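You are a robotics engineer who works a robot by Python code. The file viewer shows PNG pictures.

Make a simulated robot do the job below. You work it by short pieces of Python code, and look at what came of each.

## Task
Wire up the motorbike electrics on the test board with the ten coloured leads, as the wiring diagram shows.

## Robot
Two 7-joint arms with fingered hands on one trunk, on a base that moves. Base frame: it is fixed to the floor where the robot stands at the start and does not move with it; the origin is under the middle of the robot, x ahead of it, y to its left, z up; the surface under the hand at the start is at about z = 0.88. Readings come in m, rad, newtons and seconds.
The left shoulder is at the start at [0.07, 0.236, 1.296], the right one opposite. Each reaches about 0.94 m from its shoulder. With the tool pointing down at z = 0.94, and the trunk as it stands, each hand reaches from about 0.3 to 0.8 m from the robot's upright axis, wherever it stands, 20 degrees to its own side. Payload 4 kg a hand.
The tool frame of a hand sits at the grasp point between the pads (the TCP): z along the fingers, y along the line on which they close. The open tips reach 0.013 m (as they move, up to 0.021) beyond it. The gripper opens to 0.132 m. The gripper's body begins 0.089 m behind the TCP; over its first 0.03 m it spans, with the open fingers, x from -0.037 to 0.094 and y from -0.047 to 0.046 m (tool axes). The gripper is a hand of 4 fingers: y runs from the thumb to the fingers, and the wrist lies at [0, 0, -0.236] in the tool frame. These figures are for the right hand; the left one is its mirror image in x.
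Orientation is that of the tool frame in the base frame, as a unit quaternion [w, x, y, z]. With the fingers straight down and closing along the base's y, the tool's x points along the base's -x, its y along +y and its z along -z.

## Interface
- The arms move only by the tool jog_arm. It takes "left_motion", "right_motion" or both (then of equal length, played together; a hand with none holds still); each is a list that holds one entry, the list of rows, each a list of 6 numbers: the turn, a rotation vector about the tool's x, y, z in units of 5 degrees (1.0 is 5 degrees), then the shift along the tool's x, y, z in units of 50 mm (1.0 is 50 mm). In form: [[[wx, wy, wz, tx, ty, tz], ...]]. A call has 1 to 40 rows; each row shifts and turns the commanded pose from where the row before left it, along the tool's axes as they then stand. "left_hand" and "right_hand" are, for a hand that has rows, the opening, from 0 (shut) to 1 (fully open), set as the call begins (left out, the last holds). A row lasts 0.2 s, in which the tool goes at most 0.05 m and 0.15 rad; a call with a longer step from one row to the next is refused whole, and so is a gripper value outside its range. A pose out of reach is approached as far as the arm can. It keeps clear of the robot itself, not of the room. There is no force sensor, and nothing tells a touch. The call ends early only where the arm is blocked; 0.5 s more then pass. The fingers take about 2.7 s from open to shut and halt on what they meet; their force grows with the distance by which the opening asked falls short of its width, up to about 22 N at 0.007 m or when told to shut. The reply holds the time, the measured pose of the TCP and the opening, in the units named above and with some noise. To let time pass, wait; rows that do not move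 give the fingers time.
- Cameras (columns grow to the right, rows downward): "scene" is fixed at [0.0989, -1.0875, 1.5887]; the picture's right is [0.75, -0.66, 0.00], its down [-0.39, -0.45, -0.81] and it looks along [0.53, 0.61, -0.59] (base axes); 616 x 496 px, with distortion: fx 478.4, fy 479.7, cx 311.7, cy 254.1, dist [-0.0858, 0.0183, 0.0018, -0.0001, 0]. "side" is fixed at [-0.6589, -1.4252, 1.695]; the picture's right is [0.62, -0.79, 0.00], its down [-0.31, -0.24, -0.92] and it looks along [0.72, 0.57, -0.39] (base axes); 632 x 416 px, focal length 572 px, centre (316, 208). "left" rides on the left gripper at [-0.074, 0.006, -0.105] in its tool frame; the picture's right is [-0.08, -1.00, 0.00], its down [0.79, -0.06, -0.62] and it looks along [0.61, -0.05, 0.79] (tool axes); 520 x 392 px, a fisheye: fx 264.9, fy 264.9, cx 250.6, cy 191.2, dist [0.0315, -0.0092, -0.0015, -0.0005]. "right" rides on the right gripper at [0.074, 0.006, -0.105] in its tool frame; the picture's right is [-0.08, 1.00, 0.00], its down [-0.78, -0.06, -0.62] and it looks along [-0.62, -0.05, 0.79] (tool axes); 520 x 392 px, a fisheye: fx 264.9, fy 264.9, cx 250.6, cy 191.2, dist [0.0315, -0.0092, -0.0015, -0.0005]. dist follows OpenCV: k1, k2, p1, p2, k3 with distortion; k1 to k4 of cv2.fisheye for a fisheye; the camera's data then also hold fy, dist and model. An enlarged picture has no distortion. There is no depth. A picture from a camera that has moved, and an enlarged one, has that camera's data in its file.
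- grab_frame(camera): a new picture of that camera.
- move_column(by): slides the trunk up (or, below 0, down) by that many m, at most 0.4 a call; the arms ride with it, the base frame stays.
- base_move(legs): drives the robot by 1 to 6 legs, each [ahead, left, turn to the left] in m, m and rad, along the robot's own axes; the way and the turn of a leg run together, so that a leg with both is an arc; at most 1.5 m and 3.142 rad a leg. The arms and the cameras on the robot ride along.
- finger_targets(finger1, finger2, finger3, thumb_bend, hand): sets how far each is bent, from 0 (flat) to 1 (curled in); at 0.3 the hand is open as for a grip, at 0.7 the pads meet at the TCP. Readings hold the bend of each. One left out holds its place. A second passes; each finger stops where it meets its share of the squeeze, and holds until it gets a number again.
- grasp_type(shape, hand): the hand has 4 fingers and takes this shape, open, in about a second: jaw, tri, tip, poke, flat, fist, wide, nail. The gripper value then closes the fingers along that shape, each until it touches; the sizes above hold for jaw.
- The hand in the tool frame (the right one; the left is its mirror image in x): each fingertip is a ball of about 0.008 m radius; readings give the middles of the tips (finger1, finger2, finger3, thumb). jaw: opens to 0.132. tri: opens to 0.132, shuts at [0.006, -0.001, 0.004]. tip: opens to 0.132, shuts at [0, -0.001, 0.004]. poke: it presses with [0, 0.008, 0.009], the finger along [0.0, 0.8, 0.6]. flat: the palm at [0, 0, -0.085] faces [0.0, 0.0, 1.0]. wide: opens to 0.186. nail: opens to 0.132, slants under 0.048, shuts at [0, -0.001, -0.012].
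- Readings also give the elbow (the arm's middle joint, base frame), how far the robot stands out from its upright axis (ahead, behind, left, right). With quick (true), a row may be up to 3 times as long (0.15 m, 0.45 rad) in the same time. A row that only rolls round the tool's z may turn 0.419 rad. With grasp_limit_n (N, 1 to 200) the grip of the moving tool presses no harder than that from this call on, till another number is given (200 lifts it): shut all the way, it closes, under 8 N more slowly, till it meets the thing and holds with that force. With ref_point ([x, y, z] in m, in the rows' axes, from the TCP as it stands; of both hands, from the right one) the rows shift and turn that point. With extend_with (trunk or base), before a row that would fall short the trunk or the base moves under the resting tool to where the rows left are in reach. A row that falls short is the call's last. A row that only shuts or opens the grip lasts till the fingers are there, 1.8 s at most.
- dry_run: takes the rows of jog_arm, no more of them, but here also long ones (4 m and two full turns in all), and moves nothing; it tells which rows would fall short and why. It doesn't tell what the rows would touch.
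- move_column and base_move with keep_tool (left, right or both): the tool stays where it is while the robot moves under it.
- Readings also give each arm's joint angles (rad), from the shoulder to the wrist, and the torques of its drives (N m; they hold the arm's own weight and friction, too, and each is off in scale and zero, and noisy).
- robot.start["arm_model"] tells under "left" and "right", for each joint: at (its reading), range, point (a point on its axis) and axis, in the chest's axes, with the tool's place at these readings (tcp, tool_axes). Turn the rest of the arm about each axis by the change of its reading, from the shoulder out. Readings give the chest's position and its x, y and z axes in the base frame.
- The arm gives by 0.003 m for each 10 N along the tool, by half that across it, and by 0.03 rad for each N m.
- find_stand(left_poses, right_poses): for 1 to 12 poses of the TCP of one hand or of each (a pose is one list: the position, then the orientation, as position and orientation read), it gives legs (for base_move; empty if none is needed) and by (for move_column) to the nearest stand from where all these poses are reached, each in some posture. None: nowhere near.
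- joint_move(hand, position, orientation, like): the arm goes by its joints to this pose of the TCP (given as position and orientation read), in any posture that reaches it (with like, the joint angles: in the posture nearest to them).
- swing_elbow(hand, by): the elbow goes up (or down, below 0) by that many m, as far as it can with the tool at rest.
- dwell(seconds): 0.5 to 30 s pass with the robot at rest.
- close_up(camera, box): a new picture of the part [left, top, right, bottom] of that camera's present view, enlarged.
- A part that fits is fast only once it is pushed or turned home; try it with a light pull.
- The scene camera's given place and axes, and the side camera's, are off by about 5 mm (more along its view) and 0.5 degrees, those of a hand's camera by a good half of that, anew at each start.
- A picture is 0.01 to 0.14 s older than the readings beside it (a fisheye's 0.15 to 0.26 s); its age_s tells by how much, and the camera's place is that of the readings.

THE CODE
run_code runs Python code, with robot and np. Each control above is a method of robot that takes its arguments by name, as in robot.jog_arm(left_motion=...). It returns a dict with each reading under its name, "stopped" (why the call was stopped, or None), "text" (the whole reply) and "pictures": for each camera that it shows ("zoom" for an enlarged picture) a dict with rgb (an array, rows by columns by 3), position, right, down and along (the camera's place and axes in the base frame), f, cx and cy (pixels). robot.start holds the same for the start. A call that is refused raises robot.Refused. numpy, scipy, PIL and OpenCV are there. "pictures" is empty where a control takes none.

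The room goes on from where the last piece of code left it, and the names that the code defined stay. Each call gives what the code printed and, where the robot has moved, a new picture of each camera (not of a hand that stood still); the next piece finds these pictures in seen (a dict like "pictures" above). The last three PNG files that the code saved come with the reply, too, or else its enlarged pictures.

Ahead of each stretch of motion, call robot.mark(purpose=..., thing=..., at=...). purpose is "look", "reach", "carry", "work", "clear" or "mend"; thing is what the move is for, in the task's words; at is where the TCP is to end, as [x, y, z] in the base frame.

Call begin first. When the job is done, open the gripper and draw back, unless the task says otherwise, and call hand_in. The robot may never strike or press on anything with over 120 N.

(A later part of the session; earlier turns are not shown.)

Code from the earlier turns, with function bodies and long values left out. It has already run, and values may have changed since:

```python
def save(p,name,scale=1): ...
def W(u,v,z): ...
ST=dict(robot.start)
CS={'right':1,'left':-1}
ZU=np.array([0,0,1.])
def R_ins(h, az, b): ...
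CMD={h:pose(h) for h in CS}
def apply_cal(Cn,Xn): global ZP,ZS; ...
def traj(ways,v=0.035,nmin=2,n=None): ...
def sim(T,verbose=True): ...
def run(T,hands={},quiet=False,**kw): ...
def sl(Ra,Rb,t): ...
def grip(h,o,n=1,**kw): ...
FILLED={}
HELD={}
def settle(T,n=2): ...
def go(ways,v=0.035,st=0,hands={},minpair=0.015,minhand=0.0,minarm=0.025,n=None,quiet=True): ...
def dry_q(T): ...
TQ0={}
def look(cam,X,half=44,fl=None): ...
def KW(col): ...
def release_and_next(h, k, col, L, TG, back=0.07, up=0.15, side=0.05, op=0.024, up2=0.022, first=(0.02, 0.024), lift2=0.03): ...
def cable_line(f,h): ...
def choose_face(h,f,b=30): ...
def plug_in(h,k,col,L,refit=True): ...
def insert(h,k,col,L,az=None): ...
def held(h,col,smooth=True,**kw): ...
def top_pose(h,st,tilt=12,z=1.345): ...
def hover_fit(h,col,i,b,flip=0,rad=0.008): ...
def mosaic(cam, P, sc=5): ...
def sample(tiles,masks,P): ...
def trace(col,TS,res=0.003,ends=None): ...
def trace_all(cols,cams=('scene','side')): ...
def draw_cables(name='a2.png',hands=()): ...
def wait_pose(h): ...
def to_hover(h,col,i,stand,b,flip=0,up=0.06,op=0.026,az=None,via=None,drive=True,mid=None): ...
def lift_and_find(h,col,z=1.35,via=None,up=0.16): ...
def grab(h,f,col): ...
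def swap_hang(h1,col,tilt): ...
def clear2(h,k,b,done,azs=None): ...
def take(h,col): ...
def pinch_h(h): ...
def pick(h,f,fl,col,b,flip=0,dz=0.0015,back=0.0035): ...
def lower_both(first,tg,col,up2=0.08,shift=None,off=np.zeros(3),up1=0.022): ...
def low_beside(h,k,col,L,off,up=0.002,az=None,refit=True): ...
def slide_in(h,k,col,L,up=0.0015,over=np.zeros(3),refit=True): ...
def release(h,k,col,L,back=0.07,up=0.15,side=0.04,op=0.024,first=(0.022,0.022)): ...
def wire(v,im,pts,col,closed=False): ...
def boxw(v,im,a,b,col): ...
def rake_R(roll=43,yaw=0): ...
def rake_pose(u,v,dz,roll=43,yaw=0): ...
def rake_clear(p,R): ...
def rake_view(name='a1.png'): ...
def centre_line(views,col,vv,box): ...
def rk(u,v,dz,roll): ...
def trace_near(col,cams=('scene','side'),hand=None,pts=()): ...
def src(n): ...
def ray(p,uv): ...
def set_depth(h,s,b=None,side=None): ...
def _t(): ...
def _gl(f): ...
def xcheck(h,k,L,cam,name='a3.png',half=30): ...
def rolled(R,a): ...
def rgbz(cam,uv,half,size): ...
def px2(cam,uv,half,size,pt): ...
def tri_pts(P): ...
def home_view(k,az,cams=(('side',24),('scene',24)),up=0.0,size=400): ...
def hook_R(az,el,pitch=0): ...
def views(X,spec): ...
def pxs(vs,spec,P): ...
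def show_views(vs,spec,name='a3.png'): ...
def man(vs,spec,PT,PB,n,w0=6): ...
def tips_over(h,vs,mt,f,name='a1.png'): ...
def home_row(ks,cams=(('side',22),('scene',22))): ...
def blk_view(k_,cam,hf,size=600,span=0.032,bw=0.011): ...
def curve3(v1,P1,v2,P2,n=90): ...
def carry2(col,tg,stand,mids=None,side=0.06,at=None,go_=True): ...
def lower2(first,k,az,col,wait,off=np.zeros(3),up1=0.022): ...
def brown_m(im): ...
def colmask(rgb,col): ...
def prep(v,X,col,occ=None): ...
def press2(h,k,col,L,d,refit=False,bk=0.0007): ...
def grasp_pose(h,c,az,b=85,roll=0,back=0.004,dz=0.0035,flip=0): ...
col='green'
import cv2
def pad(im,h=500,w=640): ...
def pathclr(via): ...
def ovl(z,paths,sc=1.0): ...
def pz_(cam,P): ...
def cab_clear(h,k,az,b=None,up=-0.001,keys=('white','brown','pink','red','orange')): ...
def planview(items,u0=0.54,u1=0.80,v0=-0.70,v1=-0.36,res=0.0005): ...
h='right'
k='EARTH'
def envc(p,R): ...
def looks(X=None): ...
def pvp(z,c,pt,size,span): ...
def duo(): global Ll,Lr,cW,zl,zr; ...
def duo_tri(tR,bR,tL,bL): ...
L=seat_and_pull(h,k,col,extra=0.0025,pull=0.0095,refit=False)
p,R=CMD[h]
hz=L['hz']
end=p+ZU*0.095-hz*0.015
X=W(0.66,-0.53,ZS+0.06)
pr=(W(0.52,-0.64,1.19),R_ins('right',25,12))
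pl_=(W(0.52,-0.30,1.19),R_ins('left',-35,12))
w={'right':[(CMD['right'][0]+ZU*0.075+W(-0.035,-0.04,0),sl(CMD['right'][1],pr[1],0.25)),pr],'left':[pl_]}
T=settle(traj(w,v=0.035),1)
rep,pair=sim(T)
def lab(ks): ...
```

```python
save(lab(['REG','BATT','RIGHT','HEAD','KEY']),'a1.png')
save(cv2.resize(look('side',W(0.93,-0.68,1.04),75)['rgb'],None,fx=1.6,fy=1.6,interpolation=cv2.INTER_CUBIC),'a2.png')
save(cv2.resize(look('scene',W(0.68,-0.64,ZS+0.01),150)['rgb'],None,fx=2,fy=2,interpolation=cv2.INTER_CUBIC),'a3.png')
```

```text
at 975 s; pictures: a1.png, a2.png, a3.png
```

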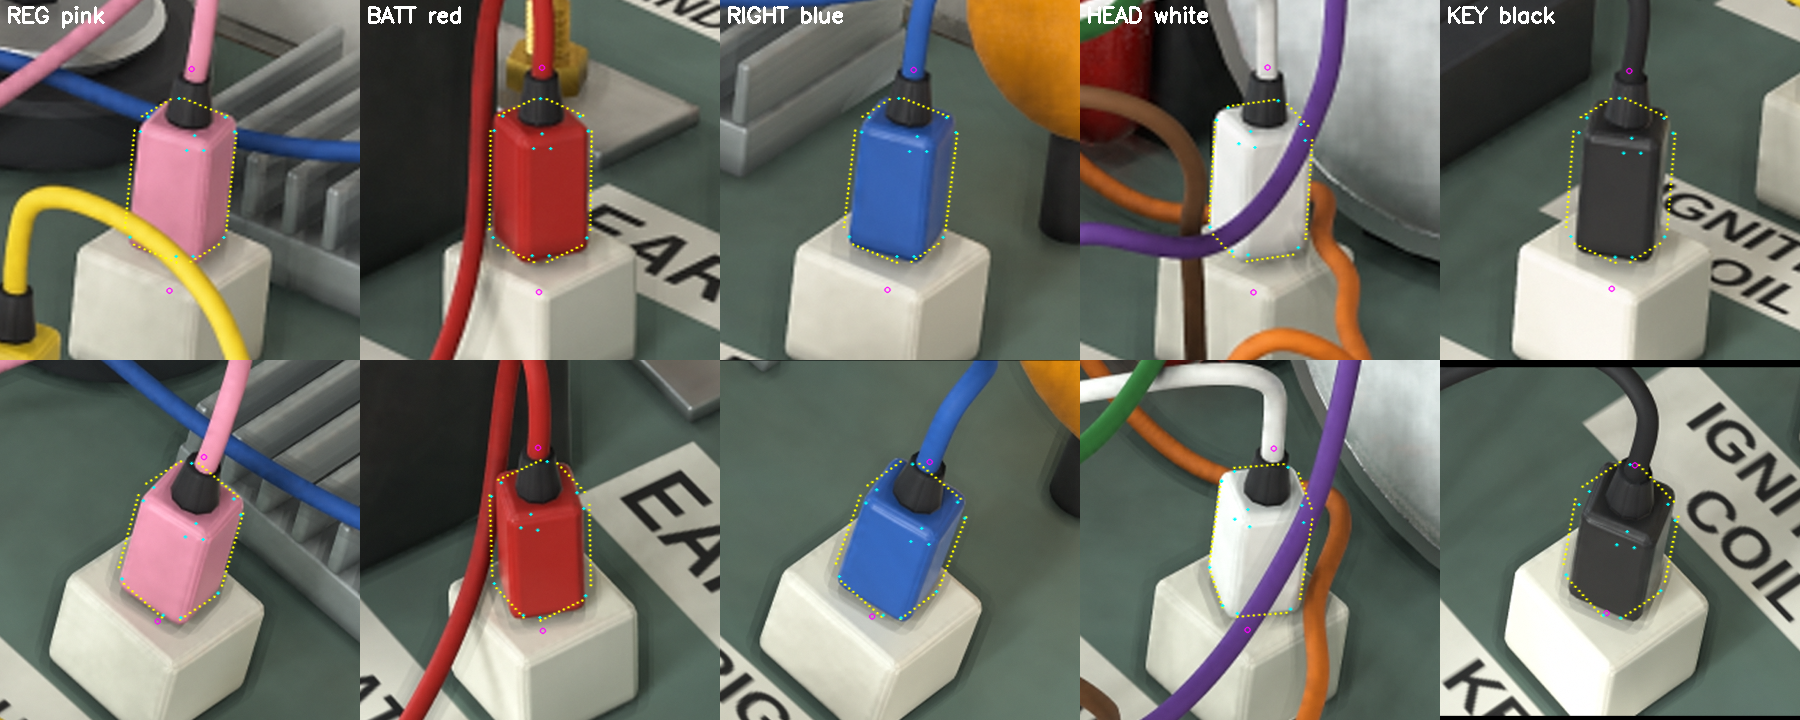

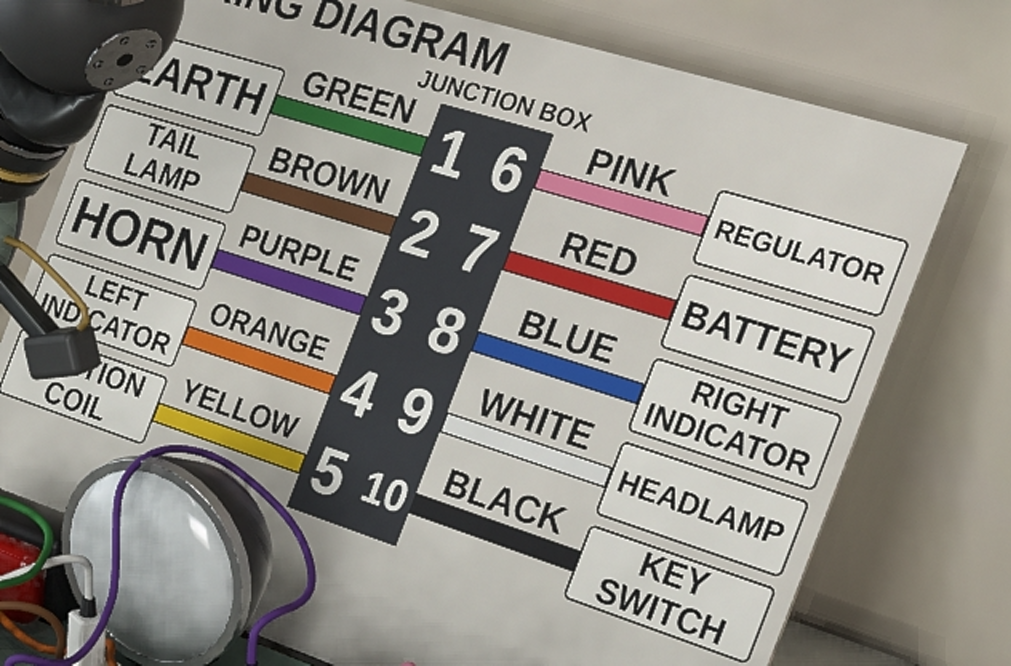

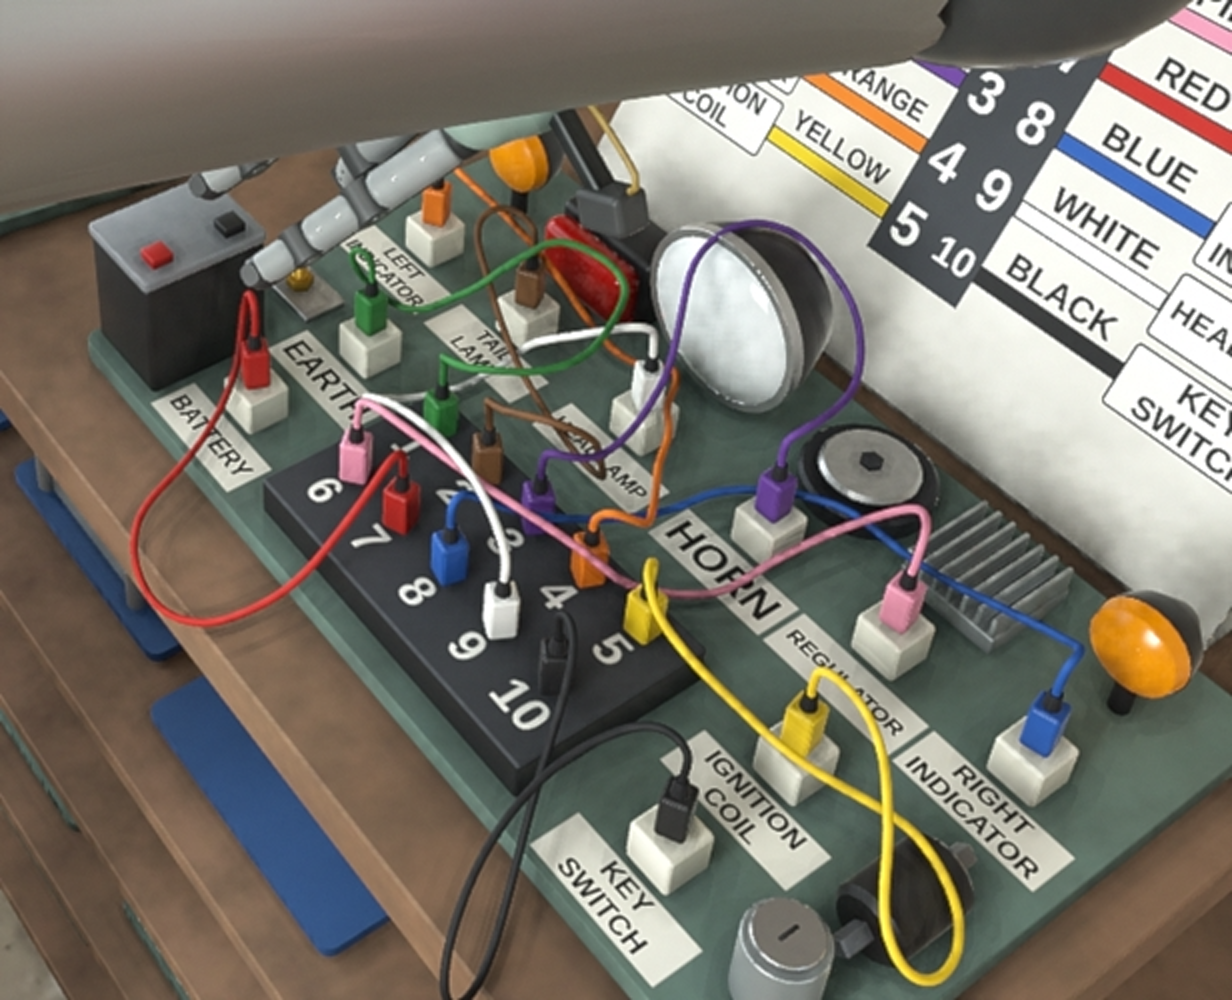

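```python
pr=(W(0.61,-0.66,1.22),R_ins('right',35,22)); pl_=(W(0.61,-0.26,1.22),R_ins('left',-55,22))
w={'right':[(CMD['right'][0]+ZU*0.085+W(-0.015,-0.04,0),sl(CMD['right'][1],pr[1],0.25)),pr],'left':[pl_]}
T=settle(traj(w,v=0.035),1); rep,pair=sim(T)
if dry_q(T) and pair>0.04 and min(rep[x][2] for x in CS)>0.02 and min(rep[x][1] for x in CS)>0.05:
    robot.mark(purpose='clear',thing='hands clear of the test board',at=[float(x) for x in pr[0]]); run(T,hands={'left':1.0,'right':1.0})
    save(cv2.resize(look('side',W(0.68,-0.64,ZS+0.01),115)['rgb'],None,fx=2,fy=2,interpolation=cv2.INTER_CUBIC),'a1.png')
    def lab1(ks):
        im=home_row(ks,cams=(('side',22),))
        for i,k_ in enumerate(ks): cv2.putText(im,k_+' '+FILLED[k_],(i*360+6,22),0,0.7,(255,255,255),2)
        return im
    save(lab1(['1','EARTH','TAIL','HEAD','BATT']),'a2.png'); print(ST['left_opening'],ST['right_opening'])
```

```text
sim right jm,arm,hand,err [0.192 0.172 0.077 0.   ] [ 2.18  1.01 -1.8   2.31 -1.27  0.18  0.74]
 sim left jm,arm,hand,err [0.193 0.158 0.155 0.   ] [ 2.13  1.1  -1.77  2.23 -1.27  0.3   0.26]
 sim rows 14 pair 0.183
 ran right t 978.2 err [1.7 2.8 0.4] 0.16 open 0.1321 q [ 2.29  0.99 -1.93  2.32 -1.2   0.19  0.76]
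 ran left t 978.2 err [ 0.5 -0.1 -1. ] 0.24 open 0.1317 q [ 2.29  1.1  -1.97  2.24 -1.18  0.33  0.27]
0.1317 0.1321
at 978 s; pictures: scene, right, left, side, a1.png, a2.png
```

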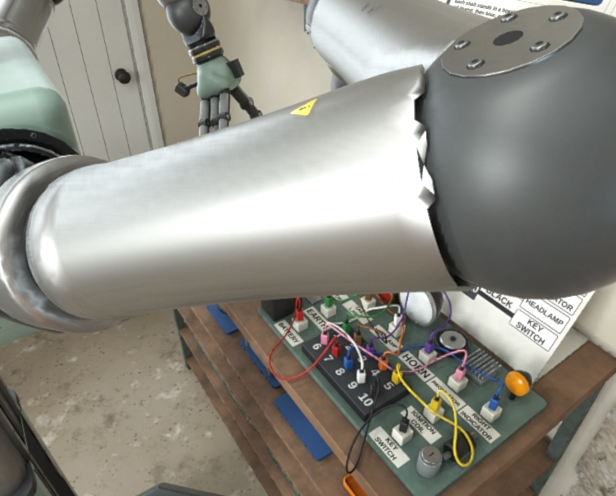

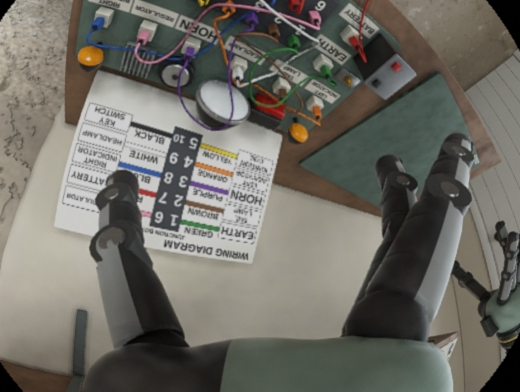

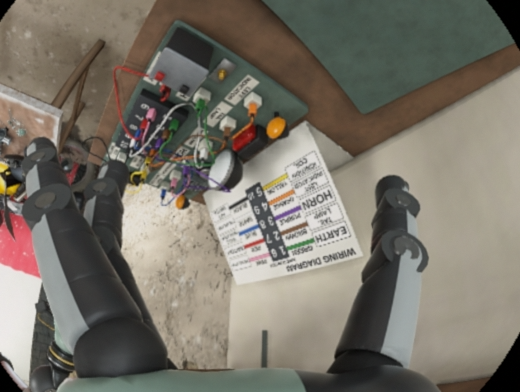

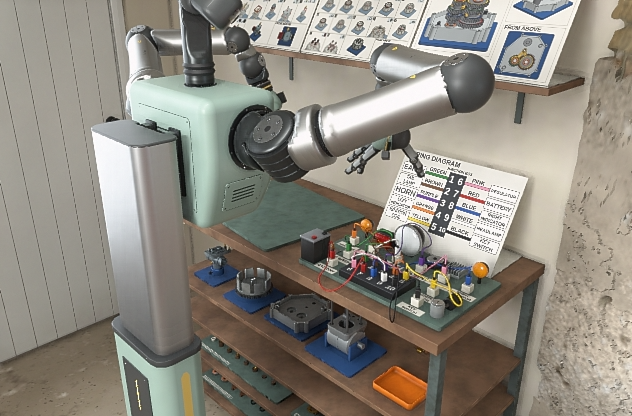

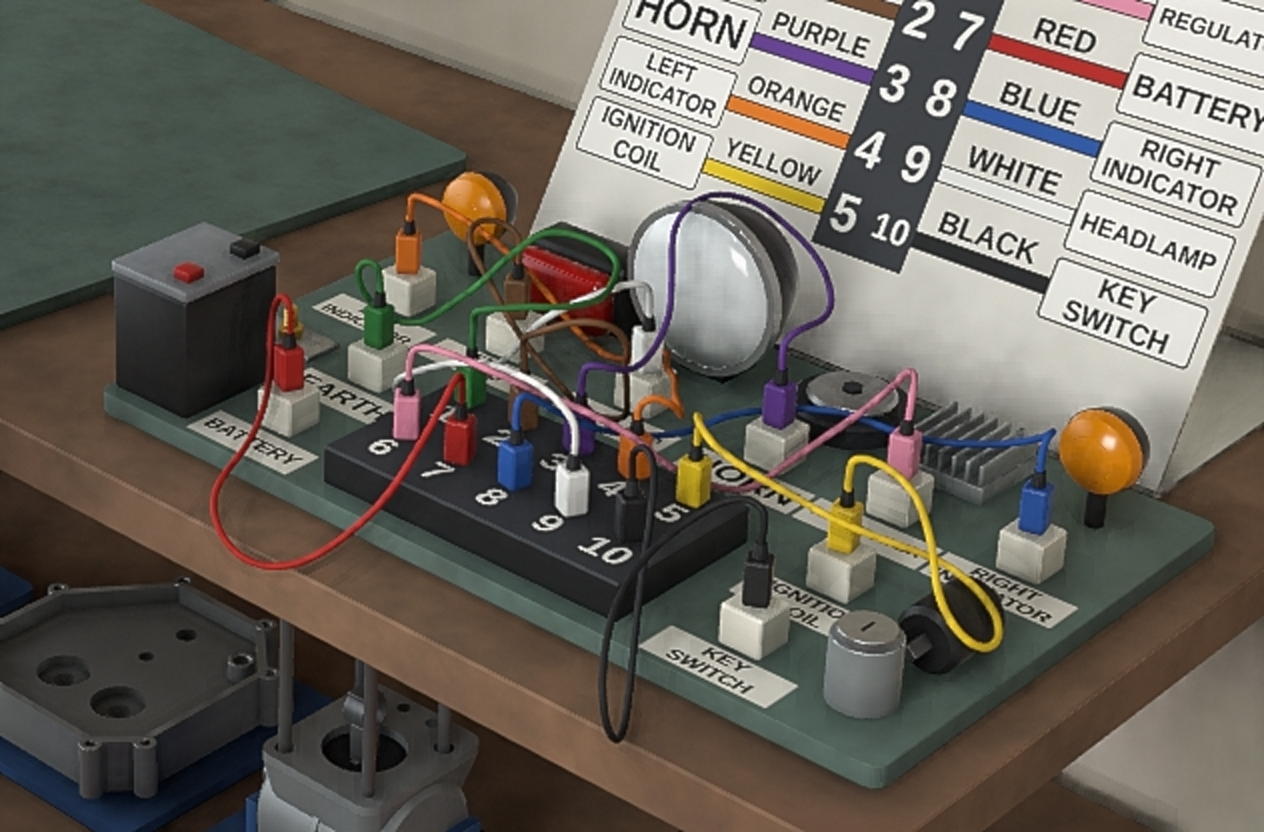

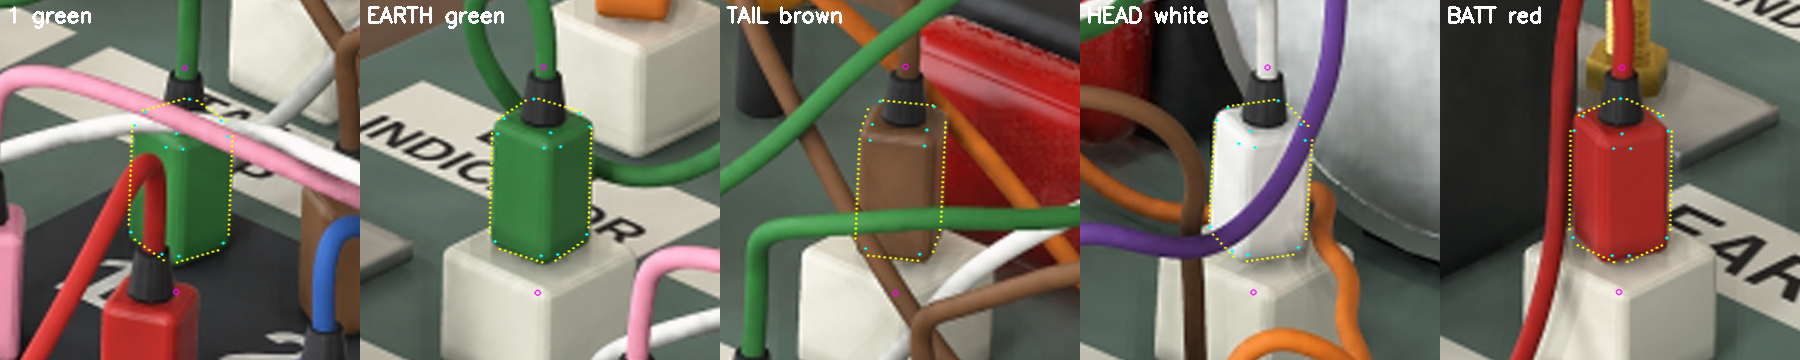

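Request:
hand_in()

```text
Handed in.
```

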